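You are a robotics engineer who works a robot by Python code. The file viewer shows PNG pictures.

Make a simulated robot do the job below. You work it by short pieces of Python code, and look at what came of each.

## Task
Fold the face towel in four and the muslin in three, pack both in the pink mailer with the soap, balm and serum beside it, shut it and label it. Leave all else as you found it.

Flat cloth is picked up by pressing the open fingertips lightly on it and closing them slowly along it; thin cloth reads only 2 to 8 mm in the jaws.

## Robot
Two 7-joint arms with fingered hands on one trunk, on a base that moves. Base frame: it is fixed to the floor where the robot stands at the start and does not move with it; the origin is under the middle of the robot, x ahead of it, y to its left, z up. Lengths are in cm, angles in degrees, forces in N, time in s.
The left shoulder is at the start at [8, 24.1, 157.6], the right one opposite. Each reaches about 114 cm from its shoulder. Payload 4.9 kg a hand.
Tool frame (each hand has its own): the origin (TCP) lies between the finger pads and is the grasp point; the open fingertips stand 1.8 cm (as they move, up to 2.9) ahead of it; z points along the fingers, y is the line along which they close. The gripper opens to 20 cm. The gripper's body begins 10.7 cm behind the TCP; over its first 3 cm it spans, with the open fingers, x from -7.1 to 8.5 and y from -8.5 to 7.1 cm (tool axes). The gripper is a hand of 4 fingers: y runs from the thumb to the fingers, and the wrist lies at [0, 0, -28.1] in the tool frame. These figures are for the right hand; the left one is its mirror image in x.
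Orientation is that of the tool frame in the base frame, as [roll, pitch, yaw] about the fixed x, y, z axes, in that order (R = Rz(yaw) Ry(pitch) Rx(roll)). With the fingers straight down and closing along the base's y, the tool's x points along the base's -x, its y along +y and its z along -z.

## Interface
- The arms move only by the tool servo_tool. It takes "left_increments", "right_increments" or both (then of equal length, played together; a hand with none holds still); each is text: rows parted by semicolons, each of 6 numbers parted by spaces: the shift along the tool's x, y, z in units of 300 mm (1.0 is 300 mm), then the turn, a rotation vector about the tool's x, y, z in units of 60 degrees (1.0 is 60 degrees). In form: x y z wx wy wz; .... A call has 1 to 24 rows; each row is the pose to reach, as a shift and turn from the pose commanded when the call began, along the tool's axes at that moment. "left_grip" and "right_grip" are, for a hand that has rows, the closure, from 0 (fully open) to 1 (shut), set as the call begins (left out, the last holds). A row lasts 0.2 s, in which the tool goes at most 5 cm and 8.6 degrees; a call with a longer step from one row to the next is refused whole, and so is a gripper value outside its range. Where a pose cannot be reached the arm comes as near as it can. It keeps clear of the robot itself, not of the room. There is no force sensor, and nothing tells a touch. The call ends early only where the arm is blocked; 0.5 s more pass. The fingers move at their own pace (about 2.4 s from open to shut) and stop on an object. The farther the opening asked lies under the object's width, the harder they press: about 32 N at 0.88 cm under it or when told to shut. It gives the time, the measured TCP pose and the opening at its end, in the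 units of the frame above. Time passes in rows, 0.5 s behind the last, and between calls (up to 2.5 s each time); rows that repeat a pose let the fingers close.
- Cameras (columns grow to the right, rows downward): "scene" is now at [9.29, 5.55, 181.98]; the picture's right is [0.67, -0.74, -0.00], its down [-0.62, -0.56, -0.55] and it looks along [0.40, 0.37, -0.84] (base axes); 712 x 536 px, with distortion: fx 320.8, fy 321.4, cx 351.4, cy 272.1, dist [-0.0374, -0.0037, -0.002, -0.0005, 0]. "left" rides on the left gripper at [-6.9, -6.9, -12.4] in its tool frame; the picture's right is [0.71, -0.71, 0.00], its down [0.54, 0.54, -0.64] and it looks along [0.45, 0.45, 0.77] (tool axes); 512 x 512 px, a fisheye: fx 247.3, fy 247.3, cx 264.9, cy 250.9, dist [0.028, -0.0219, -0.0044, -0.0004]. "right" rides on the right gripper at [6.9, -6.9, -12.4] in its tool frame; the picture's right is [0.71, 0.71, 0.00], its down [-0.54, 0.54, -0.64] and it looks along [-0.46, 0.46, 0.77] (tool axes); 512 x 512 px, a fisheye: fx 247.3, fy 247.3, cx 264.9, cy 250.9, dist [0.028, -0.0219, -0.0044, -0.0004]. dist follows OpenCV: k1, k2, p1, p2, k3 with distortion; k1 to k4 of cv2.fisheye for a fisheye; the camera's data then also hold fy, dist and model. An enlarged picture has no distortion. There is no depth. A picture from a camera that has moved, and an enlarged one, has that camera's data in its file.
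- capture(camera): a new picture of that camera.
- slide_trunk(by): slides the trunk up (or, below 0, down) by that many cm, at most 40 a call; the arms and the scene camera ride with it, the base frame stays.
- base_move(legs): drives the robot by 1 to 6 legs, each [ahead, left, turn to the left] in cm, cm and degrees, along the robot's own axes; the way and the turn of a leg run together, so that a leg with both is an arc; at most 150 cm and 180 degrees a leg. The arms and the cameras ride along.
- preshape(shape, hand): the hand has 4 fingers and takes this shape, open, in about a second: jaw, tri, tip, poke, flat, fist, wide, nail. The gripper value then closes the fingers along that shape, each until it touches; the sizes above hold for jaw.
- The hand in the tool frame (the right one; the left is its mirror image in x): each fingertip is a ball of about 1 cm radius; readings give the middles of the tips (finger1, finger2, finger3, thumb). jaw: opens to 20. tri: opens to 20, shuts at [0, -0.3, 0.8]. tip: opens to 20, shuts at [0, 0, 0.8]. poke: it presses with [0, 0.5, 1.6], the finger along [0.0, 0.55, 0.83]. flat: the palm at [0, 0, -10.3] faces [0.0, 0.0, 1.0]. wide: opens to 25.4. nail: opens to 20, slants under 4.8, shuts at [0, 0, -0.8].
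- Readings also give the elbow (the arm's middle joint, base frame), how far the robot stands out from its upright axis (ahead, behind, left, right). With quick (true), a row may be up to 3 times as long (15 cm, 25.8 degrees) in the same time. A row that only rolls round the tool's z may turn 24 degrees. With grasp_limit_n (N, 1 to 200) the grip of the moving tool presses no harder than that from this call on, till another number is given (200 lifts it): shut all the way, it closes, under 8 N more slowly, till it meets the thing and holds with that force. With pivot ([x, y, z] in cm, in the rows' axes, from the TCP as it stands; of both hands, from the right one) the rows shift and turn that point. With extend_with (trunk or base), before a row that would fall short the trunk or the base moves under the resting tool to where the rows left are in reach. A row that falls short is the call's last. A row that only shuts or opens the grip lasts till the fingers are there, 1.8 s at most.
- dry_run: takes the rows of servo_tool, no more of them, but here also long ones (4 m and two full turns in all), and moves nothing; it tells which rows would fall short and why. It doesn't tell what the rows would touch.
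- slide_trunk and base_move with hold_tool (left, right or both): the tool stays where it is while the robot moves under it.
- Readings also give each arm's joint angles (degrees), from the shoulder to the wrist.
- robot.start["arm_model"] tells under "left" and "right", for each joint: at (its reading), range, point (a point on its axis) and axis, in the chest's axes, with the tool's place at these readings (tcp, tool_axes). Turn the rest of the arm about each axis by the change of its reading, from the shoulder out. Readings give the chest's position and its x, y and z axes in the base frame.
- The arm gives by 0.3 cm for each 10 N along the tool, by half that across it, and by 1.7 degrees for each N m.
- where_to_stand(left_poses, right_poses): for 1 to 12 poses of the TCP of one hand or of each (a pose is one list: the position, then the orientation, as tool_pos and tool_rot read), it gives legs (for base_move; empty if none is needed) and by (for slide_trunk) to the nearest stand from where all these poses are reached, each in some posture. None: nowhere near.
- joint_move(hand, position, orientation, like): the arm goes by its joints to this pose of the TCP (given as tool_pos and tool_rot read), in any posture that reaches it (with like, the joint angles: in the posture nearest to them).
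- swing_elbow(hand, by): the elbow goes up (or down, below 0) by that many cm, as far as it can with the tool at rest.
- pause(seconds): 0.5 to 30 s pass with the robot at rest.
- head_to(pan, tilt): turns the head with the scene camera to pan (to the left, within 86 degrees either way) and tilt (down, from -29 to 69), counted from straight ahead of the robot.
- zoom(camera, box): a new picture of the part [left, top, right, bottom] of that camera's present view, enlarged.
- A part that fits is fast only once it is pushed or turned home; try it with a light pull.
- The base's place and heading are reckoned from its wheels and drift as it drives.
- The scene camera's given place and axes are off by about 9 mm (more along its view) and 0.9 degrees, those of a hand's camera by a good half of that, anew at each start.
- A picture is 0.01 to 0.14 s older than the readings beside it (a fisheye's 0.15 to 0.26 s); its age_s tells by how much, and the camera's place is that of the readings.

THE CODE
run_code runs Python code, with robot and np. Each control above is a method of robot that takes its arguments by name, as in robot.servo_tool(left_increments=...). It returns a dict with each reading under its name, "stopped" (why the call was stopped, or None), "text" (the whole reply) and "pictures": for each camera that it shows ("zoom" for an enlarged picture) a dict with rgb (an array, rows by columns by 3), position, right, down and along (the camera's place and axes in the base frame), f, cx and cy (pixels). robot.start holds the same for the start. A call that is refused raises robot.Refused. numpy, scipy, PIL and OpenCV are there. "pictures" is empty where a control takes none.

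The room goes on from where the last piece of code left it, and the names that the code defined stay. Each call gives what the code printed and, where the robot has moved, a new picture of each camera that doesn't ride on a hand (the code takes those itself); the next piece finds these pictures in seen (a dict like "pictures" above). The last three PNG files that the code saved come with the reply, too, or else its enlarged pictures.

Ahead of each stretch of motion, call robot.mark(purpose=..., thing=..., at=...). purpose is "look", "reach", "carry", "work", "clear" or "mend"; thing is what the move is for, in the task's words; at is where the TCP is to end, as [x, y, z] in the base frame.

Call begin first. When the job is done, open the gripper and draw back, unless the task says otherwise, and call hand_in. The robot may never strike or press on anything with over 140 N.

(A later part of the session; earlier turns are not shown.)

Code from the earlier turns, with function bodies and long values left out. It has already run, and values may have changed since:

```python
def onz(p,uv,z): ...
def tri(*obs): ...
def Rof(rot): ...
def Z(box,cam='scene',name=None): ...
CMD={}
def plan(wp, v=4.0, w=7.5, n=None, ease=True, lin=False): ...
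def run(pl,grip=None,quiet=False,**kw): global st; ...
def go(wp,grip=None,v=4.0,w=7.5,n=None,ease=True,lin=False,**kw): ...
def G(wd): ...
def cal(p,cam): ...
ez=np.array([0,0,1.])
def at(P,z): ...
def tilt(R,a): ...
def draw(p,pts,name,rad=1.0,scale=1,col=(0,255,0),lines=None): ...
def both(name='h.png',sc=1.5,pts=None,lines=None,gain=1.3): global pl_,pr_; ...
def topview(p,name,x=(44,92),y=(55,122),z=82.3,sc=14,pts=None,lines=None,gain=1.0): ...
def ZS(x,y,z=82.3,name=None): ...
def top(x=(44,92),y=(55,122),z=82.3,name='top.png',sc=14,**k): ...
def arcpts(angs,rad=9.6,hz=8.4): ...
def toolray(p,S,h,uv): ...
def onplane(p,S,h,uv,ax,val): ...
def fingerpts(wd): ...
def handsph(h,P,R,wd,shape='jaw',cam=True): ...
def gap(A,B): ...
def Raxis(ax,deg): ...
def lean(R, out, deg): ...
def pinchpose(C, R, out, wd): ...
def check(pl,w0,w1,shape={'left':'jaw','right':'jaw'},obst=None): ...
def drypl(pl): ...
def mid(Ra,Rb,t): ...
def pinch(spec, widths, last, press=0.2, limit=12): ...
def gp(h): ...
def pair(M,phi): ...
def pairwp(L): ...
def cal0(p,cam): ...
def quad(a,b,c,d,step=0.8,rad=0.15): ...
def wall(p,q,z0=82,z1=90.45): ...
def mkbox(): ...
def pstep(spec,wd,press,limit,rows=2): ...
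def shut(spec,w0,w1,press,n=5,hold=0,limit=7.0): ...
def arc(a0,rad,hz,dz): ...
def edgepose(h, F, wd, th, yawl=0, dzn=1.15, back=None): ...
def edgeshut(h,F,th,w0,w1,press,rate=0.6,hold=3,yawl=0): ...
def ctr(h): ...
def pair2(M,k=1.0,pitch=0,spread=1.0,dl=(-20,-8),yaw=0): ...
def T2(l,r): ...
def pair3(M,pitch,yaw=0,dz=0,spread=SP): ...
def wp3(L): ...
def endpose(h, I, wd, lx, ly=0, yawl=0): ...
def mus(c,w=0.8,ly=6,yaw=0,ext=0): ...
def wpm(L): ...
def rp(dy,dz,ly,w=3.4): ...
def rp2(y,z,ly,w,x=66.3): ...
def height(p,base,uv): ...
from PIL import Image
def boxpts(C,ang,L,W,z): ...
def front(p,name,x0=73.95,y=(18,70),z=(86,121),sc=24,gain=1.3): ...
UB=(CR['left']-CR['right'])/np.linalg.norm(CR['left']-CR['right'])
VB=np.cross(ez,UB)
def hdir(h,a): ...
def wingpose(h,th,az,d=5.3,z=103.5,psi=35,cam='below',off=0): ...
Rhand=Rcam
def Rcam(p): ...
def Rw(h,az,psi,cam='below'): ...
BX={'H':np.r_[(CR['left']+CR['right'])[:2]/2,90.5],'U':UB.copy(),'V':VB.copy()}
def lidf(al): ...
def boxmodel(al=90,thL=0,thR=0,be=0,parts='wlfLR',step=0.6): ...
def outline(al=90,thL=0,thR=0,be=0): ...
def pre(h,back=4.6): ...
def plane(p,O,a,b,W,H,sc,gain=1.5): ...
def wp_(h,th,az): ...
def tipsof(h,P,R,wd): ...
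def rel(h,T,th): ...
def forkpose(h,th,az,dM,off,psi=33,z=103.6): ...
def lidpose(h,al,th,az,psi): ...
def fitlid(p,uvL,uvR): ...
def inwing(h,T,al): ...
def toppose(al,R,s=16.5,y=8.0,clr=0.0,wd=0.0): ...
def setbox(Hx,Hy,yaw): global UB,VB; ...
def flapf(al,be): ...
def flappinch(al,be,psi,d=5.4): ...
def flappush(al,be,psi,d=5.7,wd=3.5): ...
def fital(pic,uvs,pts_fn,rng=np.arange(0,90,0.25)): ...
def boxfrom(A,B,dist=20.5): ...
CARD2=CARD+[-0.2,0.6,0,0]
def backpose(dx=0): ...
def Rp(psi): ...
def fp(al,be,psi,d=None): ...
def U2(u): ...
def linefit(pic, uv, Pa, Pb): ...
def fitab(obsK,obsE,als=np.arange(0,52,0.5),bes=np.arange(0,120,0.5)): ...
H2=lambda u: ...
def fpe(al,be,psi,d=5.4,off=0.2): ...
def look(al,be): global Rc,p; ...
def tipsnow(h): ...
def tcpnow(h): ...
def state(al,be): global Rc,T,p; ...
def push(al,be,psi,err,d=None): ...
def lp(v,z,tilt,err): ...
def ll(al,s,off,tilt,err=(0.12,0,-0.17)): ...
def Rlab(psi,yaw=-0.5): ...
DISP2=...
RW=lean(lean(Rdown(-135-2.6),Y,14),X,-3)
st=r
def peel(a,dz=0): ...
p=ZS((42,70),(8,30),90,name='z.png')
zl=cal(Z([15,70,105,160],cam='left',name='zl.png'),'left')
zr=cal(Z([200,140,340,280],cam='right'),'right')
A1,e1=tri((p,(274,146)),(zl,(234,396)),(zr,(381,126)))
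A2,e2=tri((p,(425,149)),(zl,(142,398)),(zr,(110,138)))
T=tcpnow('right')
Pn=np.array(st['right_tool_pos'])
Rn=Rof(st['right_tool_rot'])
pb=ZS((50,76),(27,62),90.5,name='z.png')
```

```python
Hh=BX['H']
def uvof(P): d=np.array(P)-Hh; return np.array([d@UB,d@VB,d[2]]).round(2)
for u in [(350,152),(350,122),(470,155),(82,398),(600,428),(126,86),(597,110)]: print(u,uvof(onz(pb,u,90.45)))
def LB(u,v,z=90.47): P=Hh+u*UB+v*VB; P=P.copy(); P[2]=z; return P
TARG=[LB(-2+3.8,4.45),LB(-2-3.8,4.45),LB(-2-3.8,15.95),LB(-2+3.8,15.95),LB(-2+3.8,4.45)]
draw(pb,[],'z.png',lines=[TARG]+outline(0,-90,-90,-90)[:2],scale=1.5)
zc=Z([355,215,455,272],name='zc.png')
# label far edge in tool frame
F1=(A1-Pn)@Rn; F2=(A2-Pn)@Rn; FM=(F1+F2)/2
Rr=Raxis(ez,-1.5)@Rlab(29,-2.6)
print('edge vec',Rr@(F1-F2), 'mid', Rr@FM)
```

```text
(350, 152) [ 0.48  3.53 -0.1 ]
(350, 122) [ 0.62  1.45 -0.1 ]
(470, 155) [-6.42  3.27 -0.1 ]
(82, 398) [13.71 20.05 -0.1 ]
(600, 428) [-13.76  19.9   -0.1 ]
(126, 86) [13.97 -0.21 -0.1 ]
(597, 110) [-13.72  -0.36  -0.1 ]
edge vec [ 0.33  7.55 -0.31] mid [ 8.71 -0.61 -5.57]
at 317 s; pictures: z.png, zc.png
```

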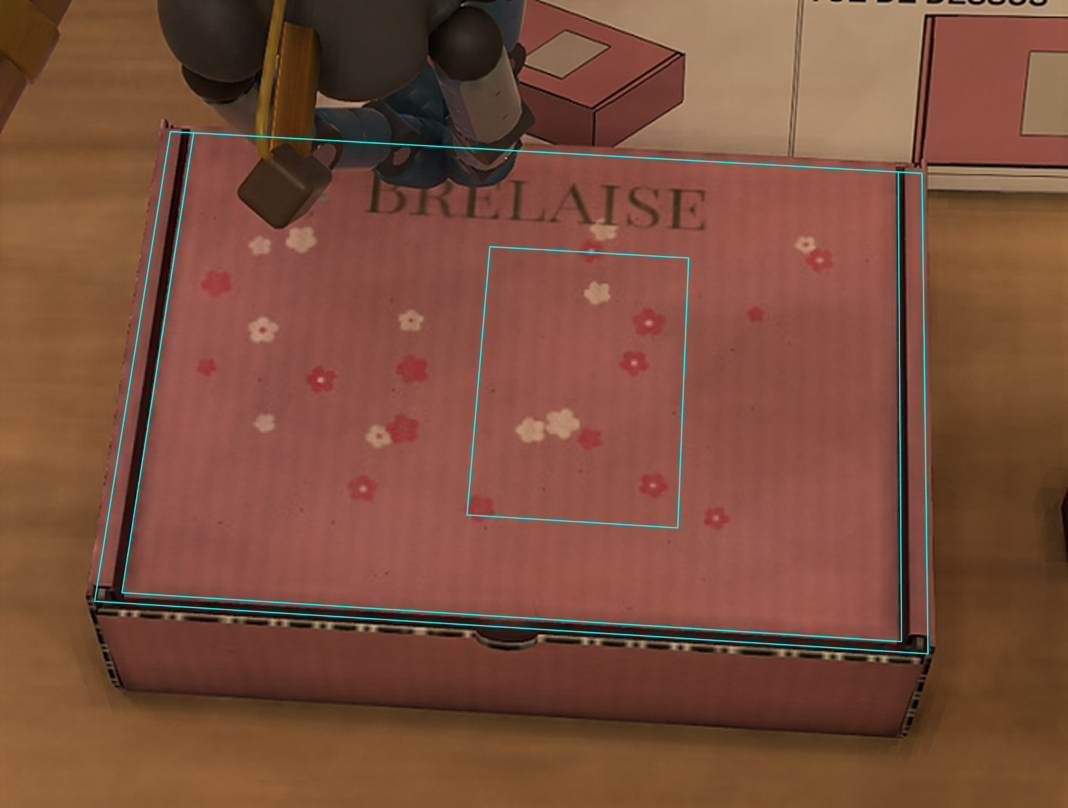

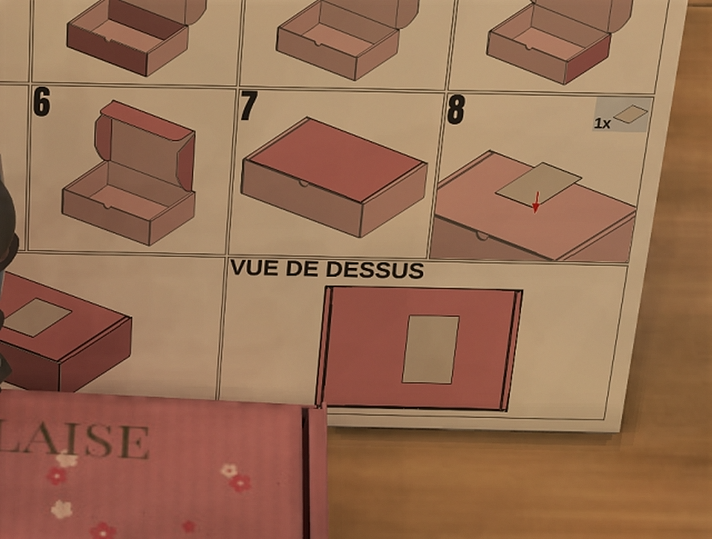

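```python
Rr=Raxis([1,0,0],2.2)@Raxis(ez,-1.5)@Rlab(29,-2.6)
print('edge',Rr@(F1-F2),'mid',Rr@FM,'z',Rr[:,2])
E0=LB(-2,4.45)
ERR_R=np.array([0.03,0,-0.13])
Ph=E0+1.5*ez-Rr@FM-ERR_R; print(Ph)
# left: vertical, camera toward the robot, turned with the box
RV=Rhand('left',ez,VB); print(RV)
PLh=LB(-2,5.8,98.5)
wp={'right':[(np.array([55.5,31,100.6]),mid(CMD['right'][1],Rr) if False else Rr),(np.array([59.8,42,99.0]),Rr),(Ph,Rr)],
    'left':[(CMD['left'][0]*0.67+PLh*0.33,CMD['left'][1]),(CMD['left'][0]*0.2+PLh*0.8,RV),(PLh,RV)]}
pl=plan(wp,v=3.2)
check(pl,{'left':0,'right':0.3},{'left':0,'right':0.3},obst=np.vstack([boxmodel(0,-90,-90,-90,'wl'),CARD2,DISP2]))
print(drypl(pl))
# final laid pose gap
Pf=LB(-2,4.45+9.45+0.7,90.47+1.9+0.39)
for Rl in (RV,RW):
  for v in (5.8,6.5,7.5):
    print(v,gap(handsph('left',LB(-2,v,92.4),Rl,0),handsph('right',Pf,Rr,0.3)))
print(gap(handsph('right',Pf,Rr,0.3),boxmodel(0,-90,-90,-90,'wl')))
```

```text
edge [ 0.33  7.56 -0.02] mid [ 8.71 -0.39 -5.59] z [ 0.87 -0.04 -0.49]
[60.23 43.25 97.69]
[[ 0.74  0.67 -0.  ]
 [ 0.67 -0.74 -0.  ]
 [-0.    0.   -1.  ]]
rows 10 hand gap min 2.5 at 8 lowest 93.3 obst 4.6 at 9
every row is in reach
None
5.8 3.4364291883248357
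6.5 2.8146437423818167
7.5 1.9482330969413306
5.8 2.182905577848625
6.5 1.8679614847348882
7.5 1.4809648786628844
-0.27112782590903717
at 317 s; pictures: scene
```

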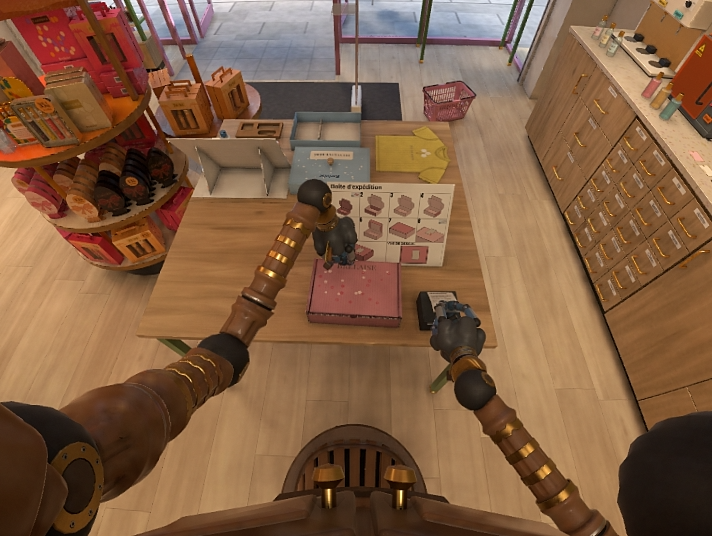

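```python
PLh=LB(-2,5.2,99.0)
wp={'right':[(np.array([55.5,31,100.6]),Rr),(np.array([59.8,42,98.9]),Rr),(Ph,Rr)],
    'left':[(CMD['left'][0]*0.67+PLh*0.33+0.6*ez,CMD['left'][1]),(CMD['left'][0]*0.2+PLh*0.8+0.6*ez,RV),(PLh,RV)]}
pl=plan(wp,v=3.0)
check(pl,{'left':0,'right':0.3},{'left':0,'right':0.3},obst=np.vstack([boxmodel(0,-90,-90,-90,'wl'),CARD2,DISP2]))
robot.mark(purpose='carry',thing='label',at=[float(x) for x in Ph])
run(pl)
both('h.png',gain=1.3,lines=[TARG])
p=ZS((50,76),(30,58),91.5); draw(p,[],'z.png',lines=[TARG],scale=1.5)
```

```text
rows 11 hand gap min 3.4 at 10 lowest 93.3 obst 4.6 at 10
right [60.2  43.17 97.64] [126.7, 36.0, 111.0] err [-0.03 -0.08 -0.05] rot err [ 0.26 -0.23  0.07] w 0.29 q [-47.2, -12.2, 4.7, 105.4, -49.7, -54.3, 19.5]
left [68.23 42.98 98.84] [179.8, -0.3, 42.3] err [ 0.01  0.08 -0.16] rot err [ 0.05 -0.36 -0.12] w 0.01 q [3.5, 32.7, -42.8, 78.6, 21.7, -102.5, -8.7]
at 320 s; pictures: scene, h.png, z.png
```

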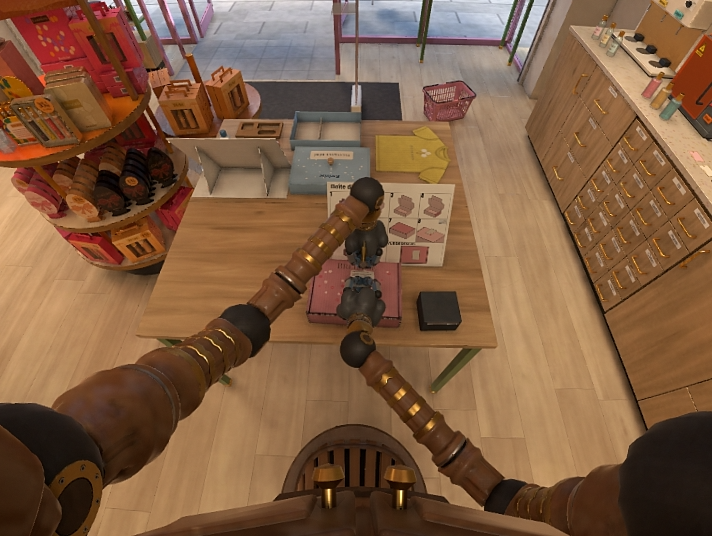

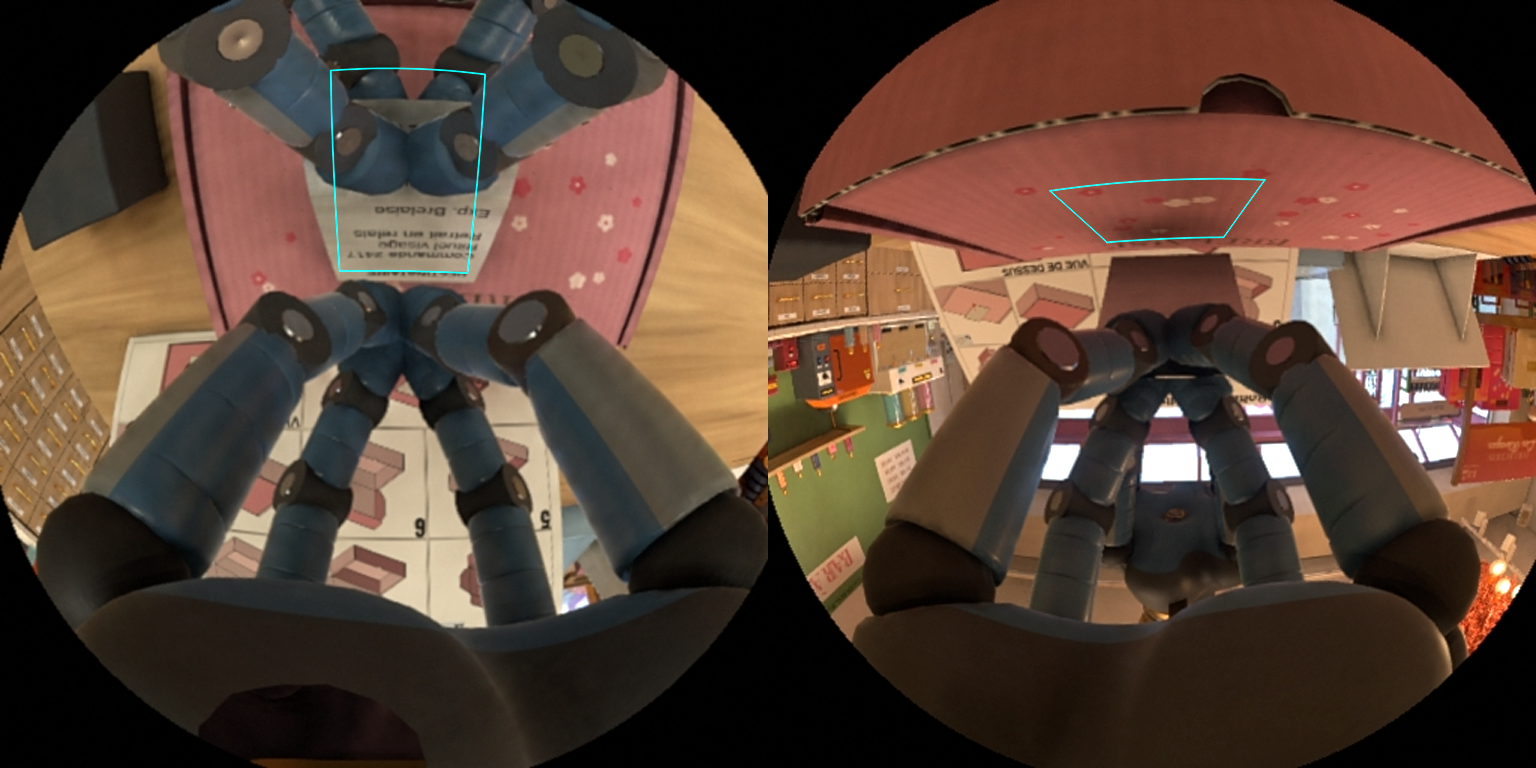

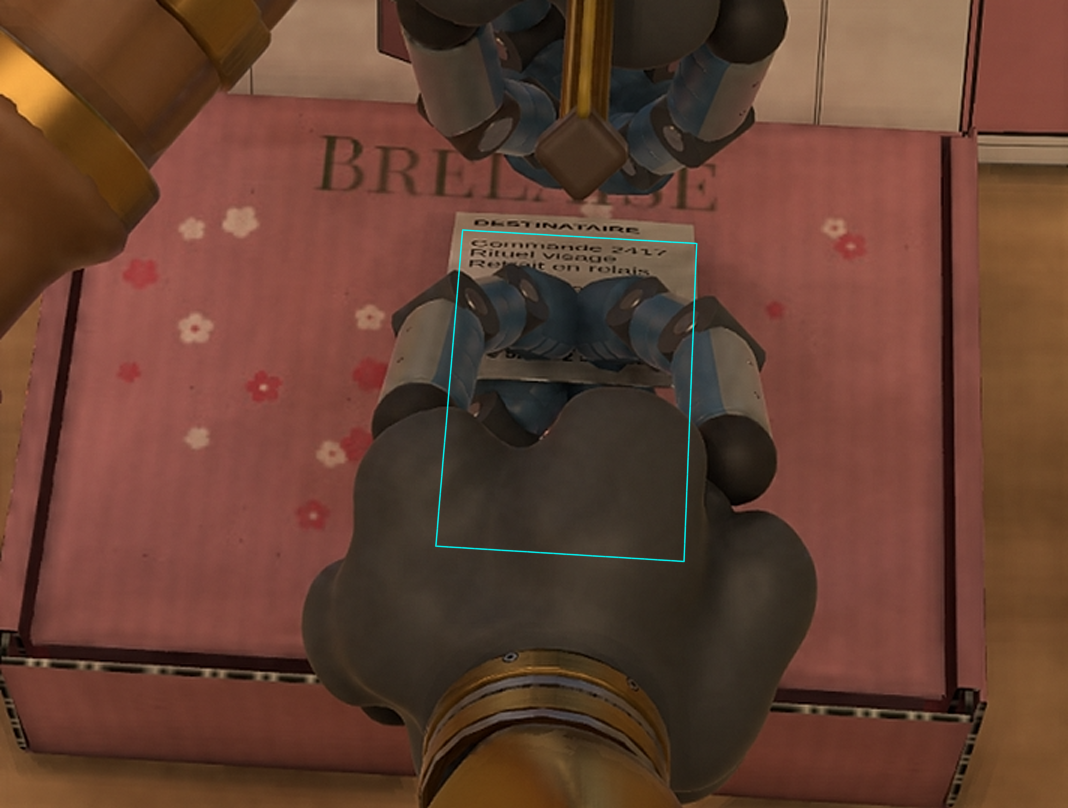

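```python
cl,cr=cal(pl_,'left'),cal(pr_,'right')
q=lambda u,v:((u+0.5)/1.5-0.5,(v+0.5)/1.5-0.5)
B1,e1=tri((p,q(456,212)),(cr,q(1231-768,253)),(cl,q(474,281)));B2,e2=tri((p,q(693,225)),(cr,q(1112-768,256)),(cl,q(337,279)))
print(uvof(B1),e1,uvof(B2),e2)
print(uvof(CMD['right'][0]),[uvof(t) for t in tipsnow('right')])
for psi in (29,31,33,35):
  Rq=Raxis(UB,psi-29)@Rr
  for h in (1.9,2.2,2.5):
    Pq=LB(-2,4.45+9.4,90.47+h)-0.8*Rq[:,2]
    print(psi,h,Rq[:,2].round(2),[round(gap(handsph('right',Pq,Rq,w),boxmodel(0,-90,-90,-90,'wl')),2) for w in (0.3,1.0,1.6)])
```

```text
[2.1  4.46 1.  ] [0.11, 0.16, 0.07] [-5.64  4.36  0.89] [0.02, 0.16, 0.15]
[-2.   13.19  7.14] [array([-1.24, 12.86,  6.05]), array([-1.22, 12.36,  7.45]), array([-2.82, 12.29,  7.45]), array([-2.75, 12.99,  6.05])]
29 1.9 [ 0.87 -0.04 -0.49] [np.float64(-0.28), np.float64(-0.44), np.float64(-0.61)]
29 2.2 [ 0.87 -0.04 -0.49] [np.float64(0.02), np.float64(-0.14), np.float64(-0.32)]
29 2.5 [ 0.87 -0.04 -0.49] [np.float64(0.32), np.float64(0.16), np.float64(-0.02)]
31 1.9 [ 0.85 -0.04 -0.52] [np.float64(-0.17), np.float64(-0.43), np.float64(-0.58)]
31 2.2 [ 0.85 -0.04 -0.52] [np.float64(0.12), np.float64(-0.13), np.float64(-0.29)]
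31 2.5 [ 0.85 -0.04 -0.52] [np.float64(0.42), np.float64(0.17), np.float64(0.0)]
33 1.9 [ 0.84 -0.04 -0.55] [np.float64(-0.16), np.float64(-0.41), np.float64(-0.55)]
33 2.2 [ 0.84 -0.04 -0.55] [np.float64(0.14), np.float64(-0.11), np.float64(-0.26)]
33 2.5 [ 0.84 -0.04 -0.55] [np.float64(0.43), np.float64(0.19), np.float64(0.03)]
35 1.9 [ 0.82 -0.04 -0.58] [np.float64(-0.14), np.float64(-0.38), np.float64(-0.52)]
35 2.2 [ 0.82 -0.04 -0.58] [np.float64(0.15), np.float64(-0.08), np.float64(-0.23)]
35 2.5 [ 0.82 -0.04 -0.58] [np.float64(0.45), np.float64(0.22), np.float64(0.06)]
at 320 s; pictures: scene
```

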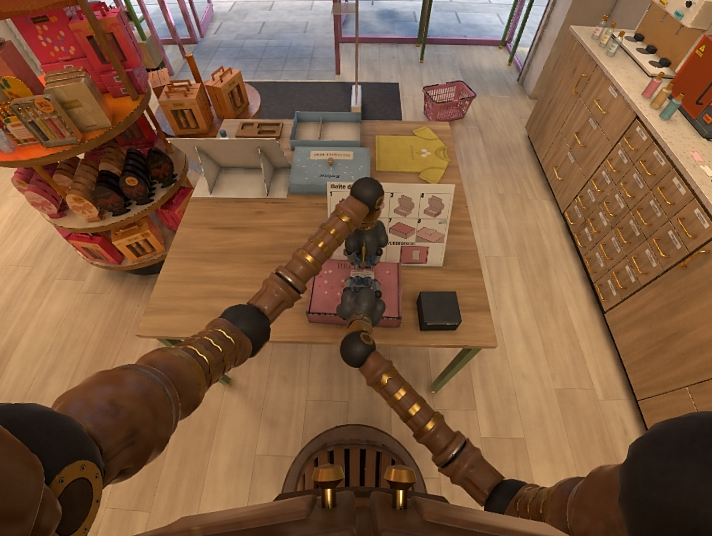

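```python
P0=CMD['right'][0].copy(); pin0=np.array([12.63,6.83])  # pinch v, height over lid
def rp(v,h,du=-0.2): return P0+du*UB+(v-pin0[0])*VB+(h-pin0[1])*ez
ws=[]
for h in (5.75,5.0,4.2,3.4,2.65):
    span=np.sqrt(10.07**2-h*h)-0.04*(5.75-h)/3.1
    ws.append((rp(4.43+span,h),Rr)); print(h,span,uvof(ws[-1][0]))
PLp=LB(-2,6.1,94.4)
L0=CMD['left'][0]
wl=[(L0+(PLp-L0)*t,RV) for t in (0.15,0.35,0.57,0.8,1.0)]
pl=plan({'right':ws,'left':wl},v=0.7)
check(pl,{'left':0,'right':0.3},{'left':0,'right':0.3},obst=np.vstack([boxmodel(0,-90,-90,-90,'wl'),CARD2,DISP2]))
robot.mark(purpose='carry',thing='label',at=[float(x) for x in ws[-1][0]])
run(pl)
both('h.png',gain=1.3,lines=[TARG])
p=ZS((50,76),(30,58),91.5); draw(p,[],'z.png',lines=[TARG],scale=1.5)
```

```text
5.75 8.266946231831922 [-2.2  13.26  6.06]
5.0 8.731312227132566 [-2.2  13.73  5.31]
4.2 9.132316646620135 [-2.2  14.13  4.51]
3.4 9.448332387228708 [-2.2  14.44  3.71]
2.65 9.675060473306383 [-2.2  14.67  2.96]
rows 9 hand gap min 3.4 at 0 lowest 89.2 obst 0.5 at 8
right [58.62 43.26 93.43] [126.6, 36.1, 111.1] err [-0.13  0.14 -0.08] rot err [ 0.19 -0.34  0.23] w 0.44 q [-47.1, -13.1, 3.3, 100.5, -54.0, -51.6, 26.3]
left [67.35 43.06 94.24] [179.9, -0.2, 42.3] err [ 0.03  0.12 -0.16] rot err [ 0.06 -0.22 -0.12] w 0.01 q [3.4, 30.6, -43.3, 75.1, 20.3, -97.6, -9.6]
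at 323 s; pictures: scene, h.png, z.png
```

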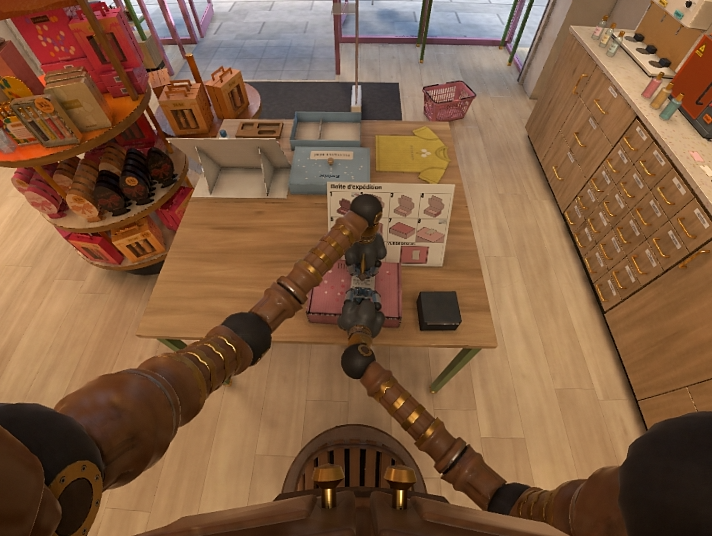

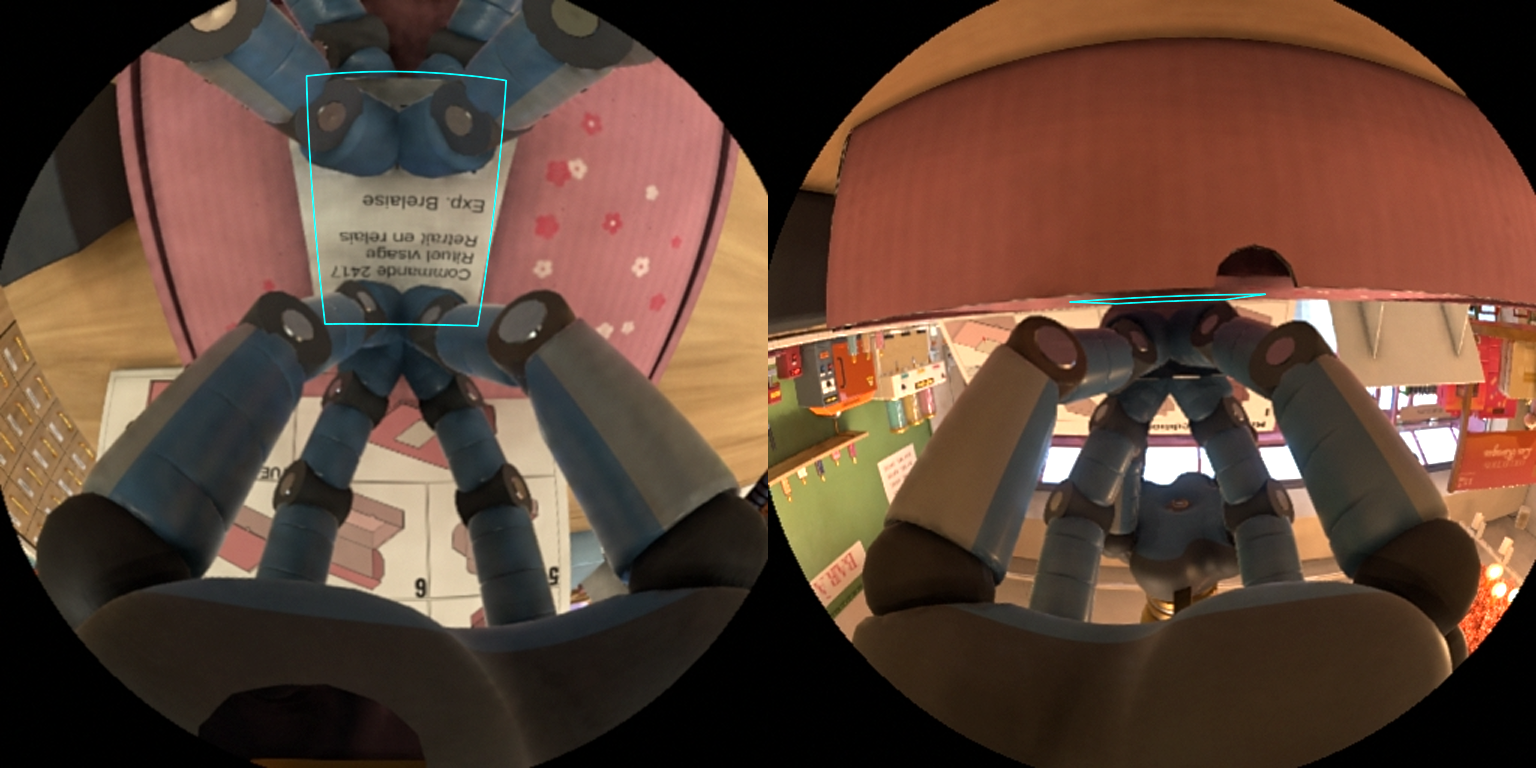

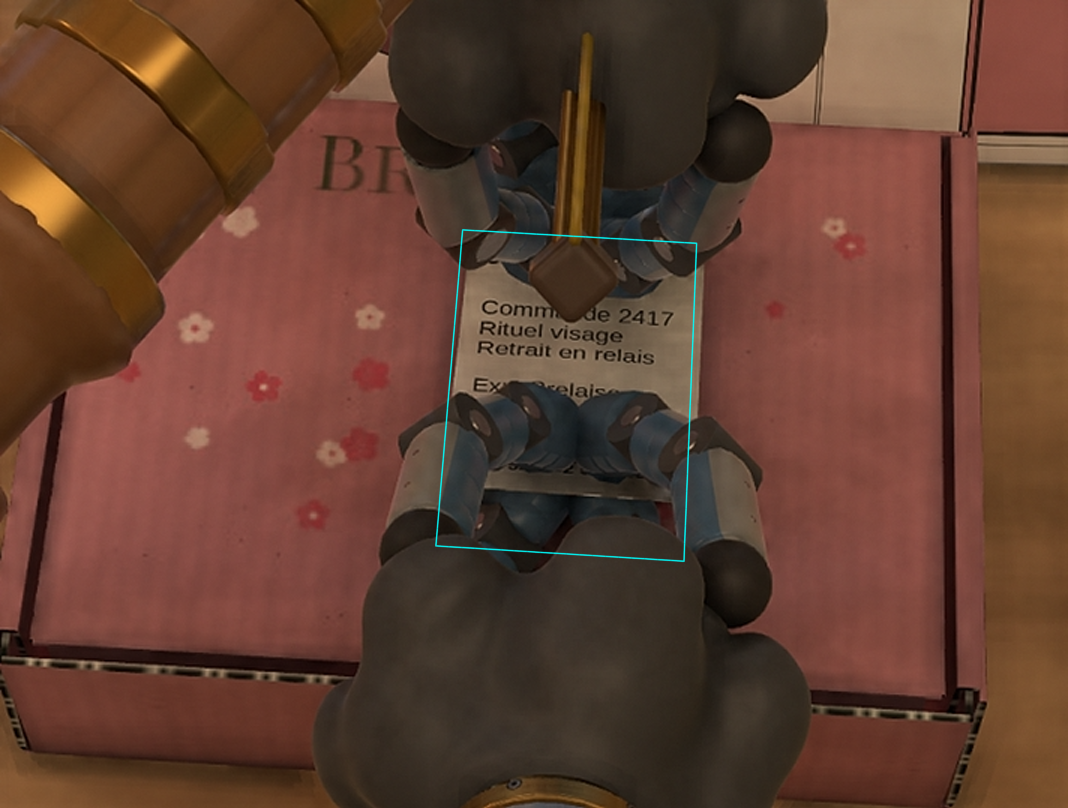

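```python
PLq=LB(-2.15,6.1,92.25)
robot.mark(purpose='work',thing='label',at=[float(x) for x in PLq])
pl=plan({'left':[(PLq,RV)]},v=0.5); pl['left']+= [pl['left'][-1]]
run(pl)
print(tipsnow('left'),tipsnow('right'), st['right_width'], st['right_tool_pos'])
both('h.png',gain=1.3,lines=[TARG])
p=ZS((50,76),(30,58),91.5); draw(p,[],'z.png',lines=[TARG],scale=1.5)
zr=Z([215,160,345,290],cam='right'); Image.fromarray(np.clip(zr['rgb']*2.2,0,255).astype(np.uint8)).save('zr.png')
```

```text
left [67.54 42.74 92.63] [179.7, -0.3, 42.3] err [ 0.23 -0.05  0.38] rot err [-0.02 -0.42 -0.12] w 0.01 q [2.8, 30.5, -43.2, 72.8, 20.1, -95.1, -9.9]
[[66.8 42.1 91.1]
 [68.1 42.2 91.1]
 [68.1 43.5 91.2]
 [66.8 43.5 91.2]] [[59.2 44.  92.4]
 [59.7 43.9 93.8]
 [59.6 42.4 93.8]
 [59.  42.4 92.4]] 0.32 [58.63, 43.22, 93.43]
at 324 s; pictures: scene, h.png, z.png, zr.png
```

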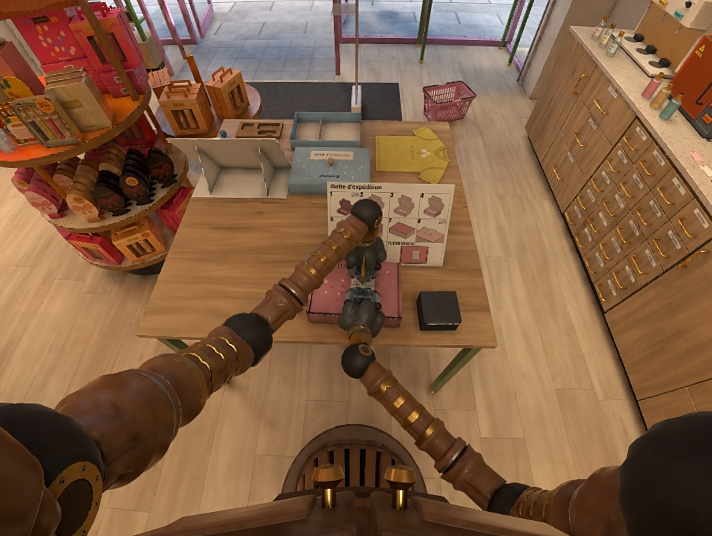

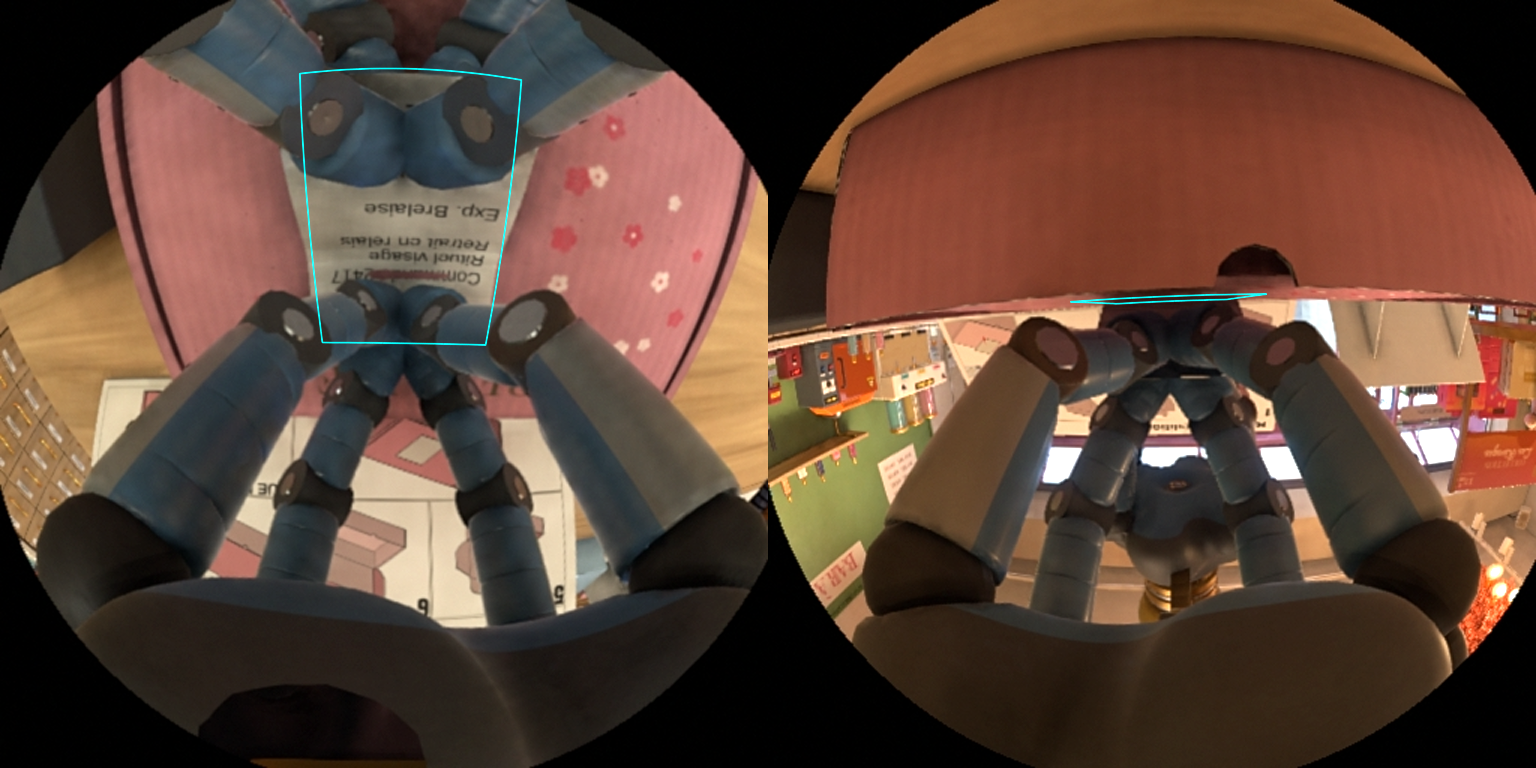

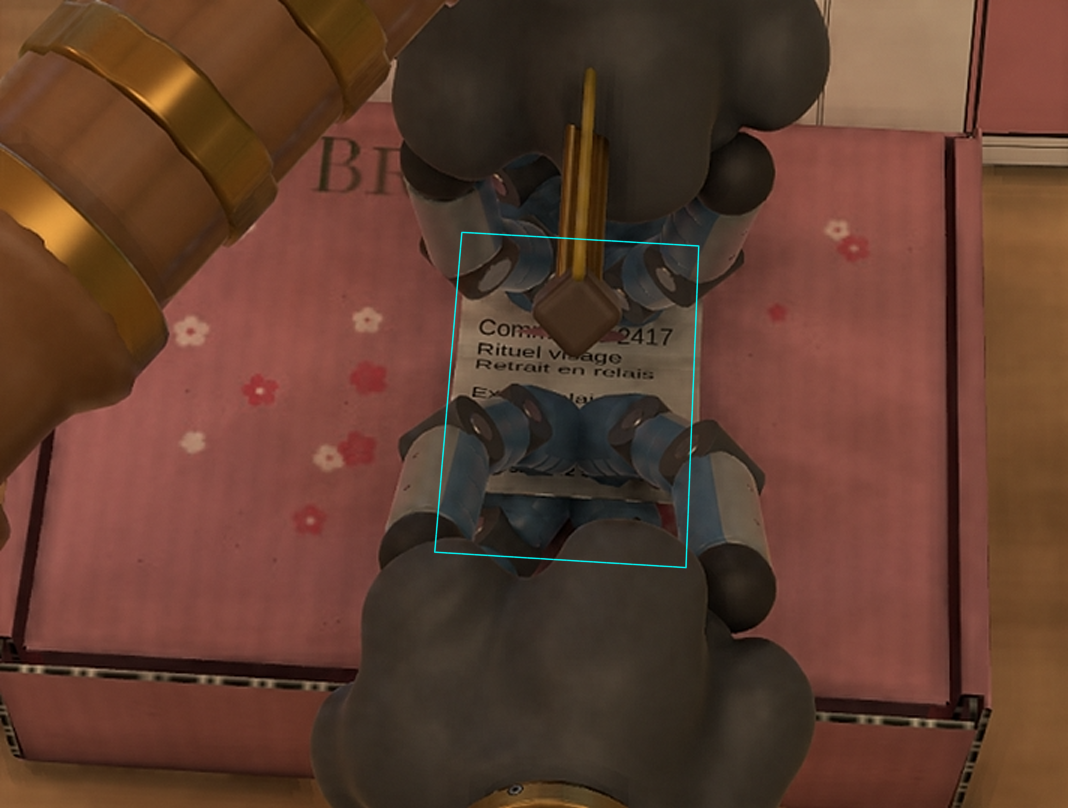

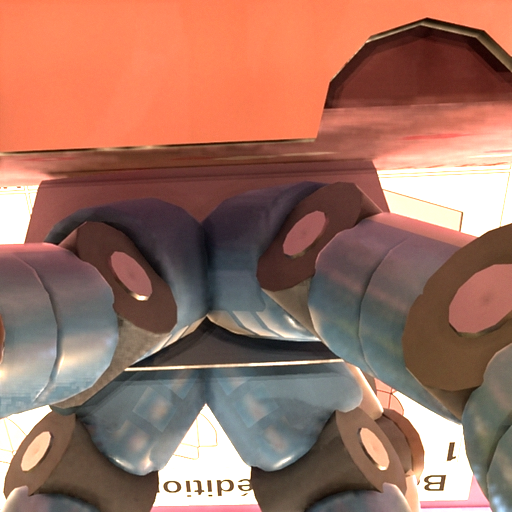

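```python
Pc,Rc=CMD['right']
Pout=Pc-1.6*Rc[:,2]+3.2*VB
robot.mark(purpose='clear',thing='label',at=[float(x) for x in Pout])
r=run({'right':[(Pc,Rc)]},grip=G(1.8))
if r['right_width']<1.0:
    r=run({'right':[(Pc,Rc)]*2})
assert r['right_width']>0.9
go({'right':[(Pc-1.6*Rc[:,2],Rc),(Pout,Rc)]},v=1.2)
both('h.png',gain=1.3,lines=[TARG])
p=ZS((50,76),(30,58),91.5); draw(p,[],'z.png',lines=[TARG],scale=1.5)
zr=Z([215,160,345,290],cam='right'); Image.fromarray(np.clip(zr['rgb']*1.8,0,255).astype(np.uint8)).save('zr.png')
```

```text
right [58.77 43.14 93.46] [126.7, 36.0, 111.0] err [ 0.02  0.02 -0.05] rot err [ 0.26 -0.23  0.07] w 2.07 q [-47.0, -13.1, 3.4, 100.3, -54.0, -51.5, 26.2]
right [54.06 43.21 94.17] [126.7, 36.1, 111.0] err [-0.09 -0.12 -0.12] rot err [ 0.16 -0.27  0.07] w 1.79 q [-47.8, -17.1, -0.4, 104.7, -56.3, -55.5, 29.0]
at 327 s; pictures: scene, h.png, z.png, zr.png
```

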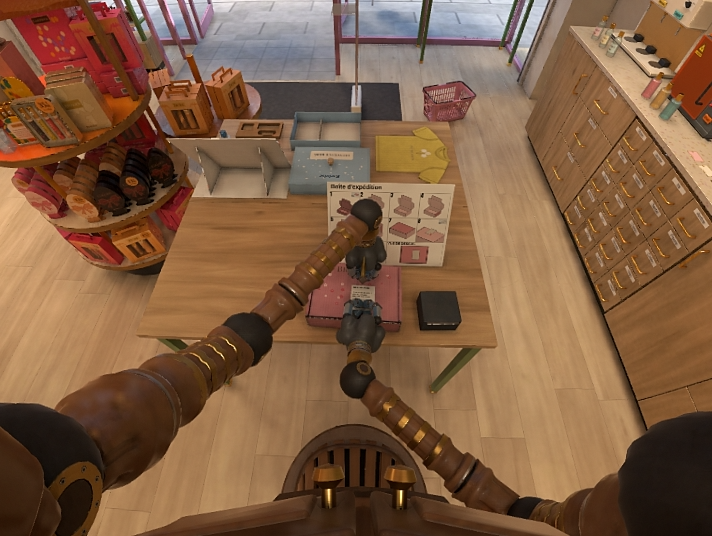

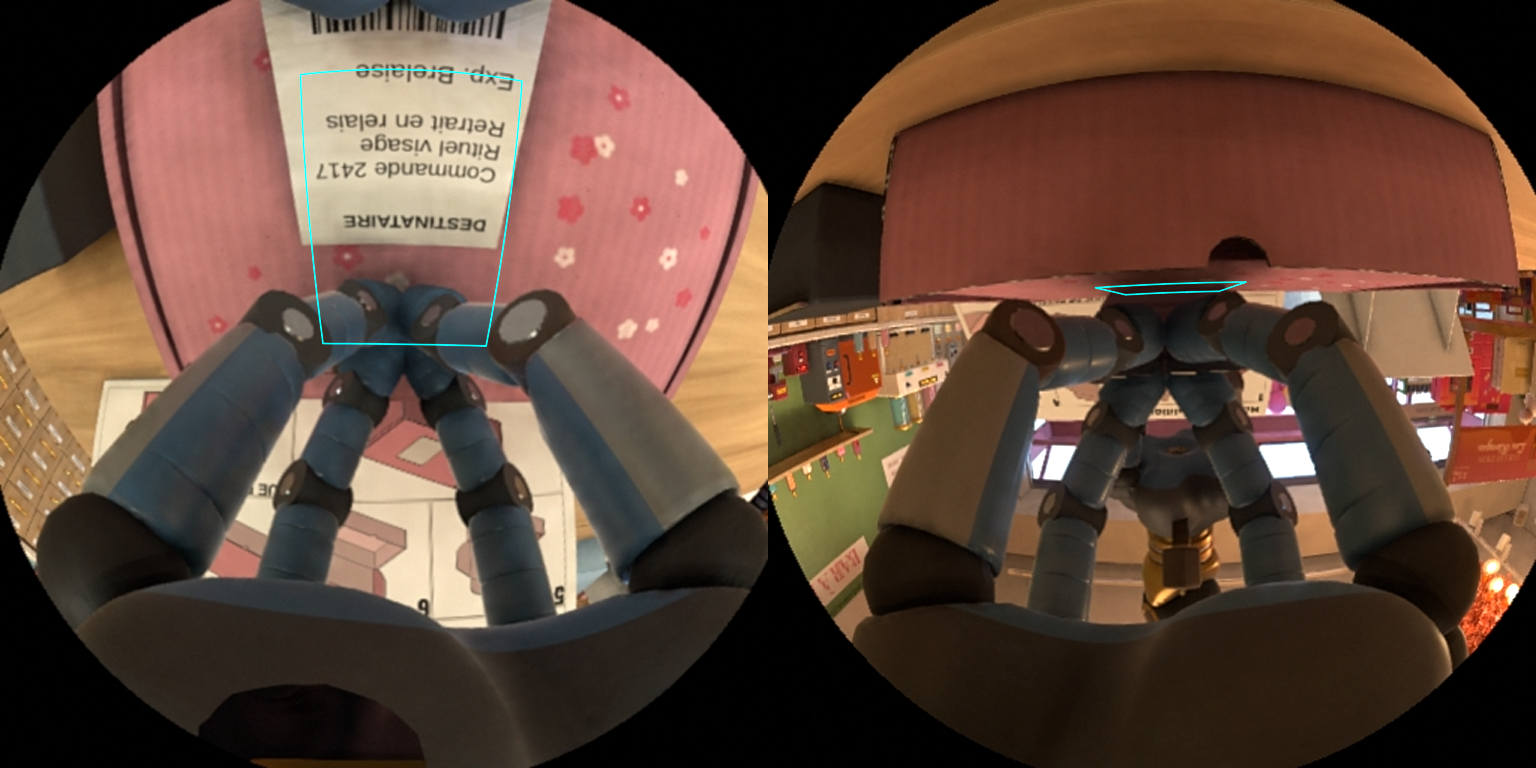

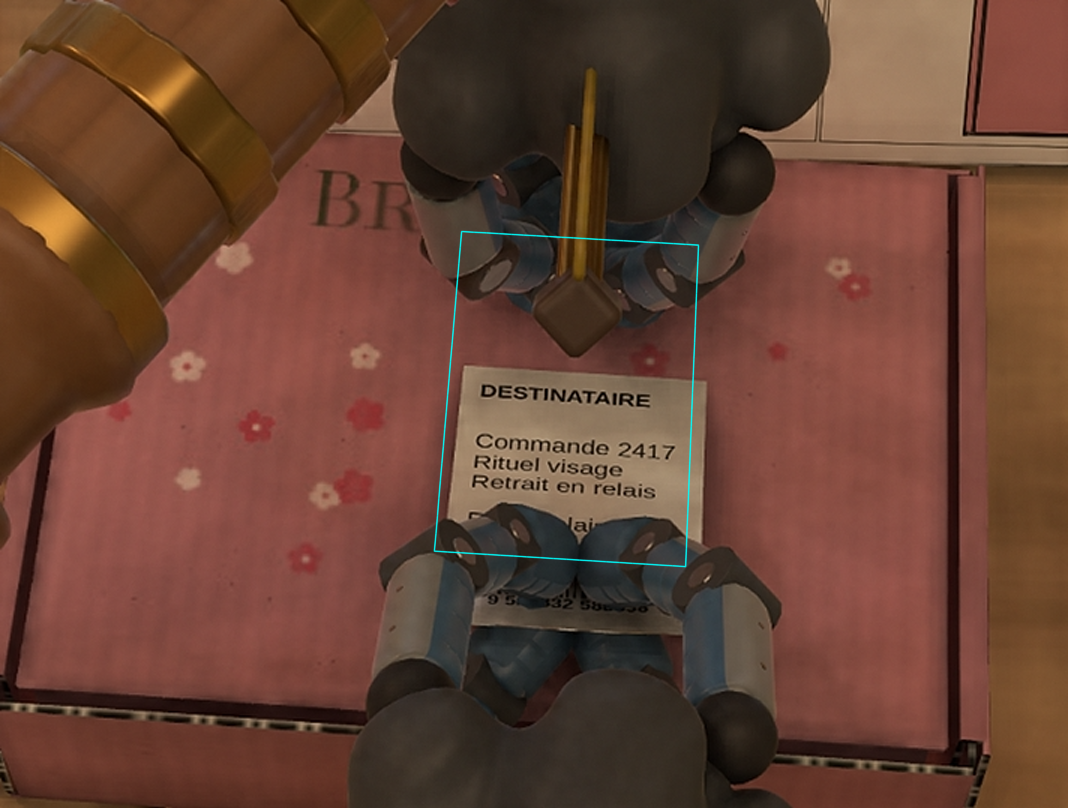

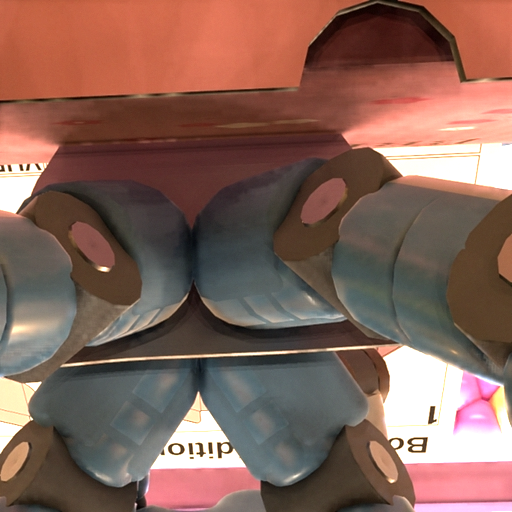

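```python
print(st['text'])
print(tipsnow('right')); print(tipsnow('left'))
zs=ZS((51,60),(38,48),93.5); Image.fromarray(np.clip(zs['rgb']*1.7,0,255).astype(np.uint8)).save('z.png')
zl=cal(Z([170,0,380,170],cam='left'),'left'); Image.fromarray(np.clip(zl['rgb']*1.3,0,255).astype(np.uint8)).resize((1024,int(1024*zl['rgb'].shape[0]/zl['rgb'].shape[1]))).save('zl.png')
zr=cal(Z([215,185,315,285],cam='right'),'right'); Image.fromarray(np.clip(zr['rgb']*2.6,0,255).astype(np.uint8)).resize((1024,1024)).save('zr.png')
```

```text
clock: 327.5
left_tool_pos: [67.5, 42.72, 92.6]
left_tool_rot: [179.7, -0.2, 42.3]
left_width: 0.01
left_shape: jaw
left_fingertips: [[-0.91, 0.12, 1.06], [0.03, 0.89, 0.96], [0.99, -0.04, 0.87], [-0.03, -0.91, 0.96]]
left_joint angles: [2.7, 30.5, -43.2, 72.6, 20.2, -95.1, -9.9]
left_elbow: [33.31, 67.25, 120.98]
right_tool_pos: [54.06, 43.21, 94.17]
right_tool_rot: [126.7, 36.1, 111.0]
right_width: 1.79
right_shape: jaw
right_fingertips: [[1.48, -0.21, 0.42], [0.05, 1.28, 0.62], [-1.41, -0.01, 0.65], [-0.05, -1.49, 0.62]]
right_joint angles: [-47.8, -17.1, -0.4, 104.7, -56.3, -55.5, 29.0]
right_elbow: [1.99, 13.66, 113.65]
right joints allow a turn about the tool's z of: [150.0, -210.0]
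trunk travel left (down, up): [-59.4, 24.6]
robot x, y, heading: [0.2, 44.12, 0.2]
stands out: [74.5, 30.0, 32.2, 38.8]
chest position: [0.45, 44.37, 157.66]
chest axes: [[1.0, 0.0077, -0.0021], [-0.0077, 1.0, 0.0003], [0.0021, -0.0003, 1.0]]
head pan, tilt: [0.1, 58.0]
[[54.  44.2 93. ]
 [55.1 44.1 94.8]
 [55.  42.2 94.8]
 [54.  42.3 93. ]]
[[66.8 42.1 91.1]
 [68.1 42.2 91.1]
 [68.1 43.5 91.2]
 [66.8 43.5 91.2]]
at 327 s; pictures: scene, z.png, zl.png, zr.png
```

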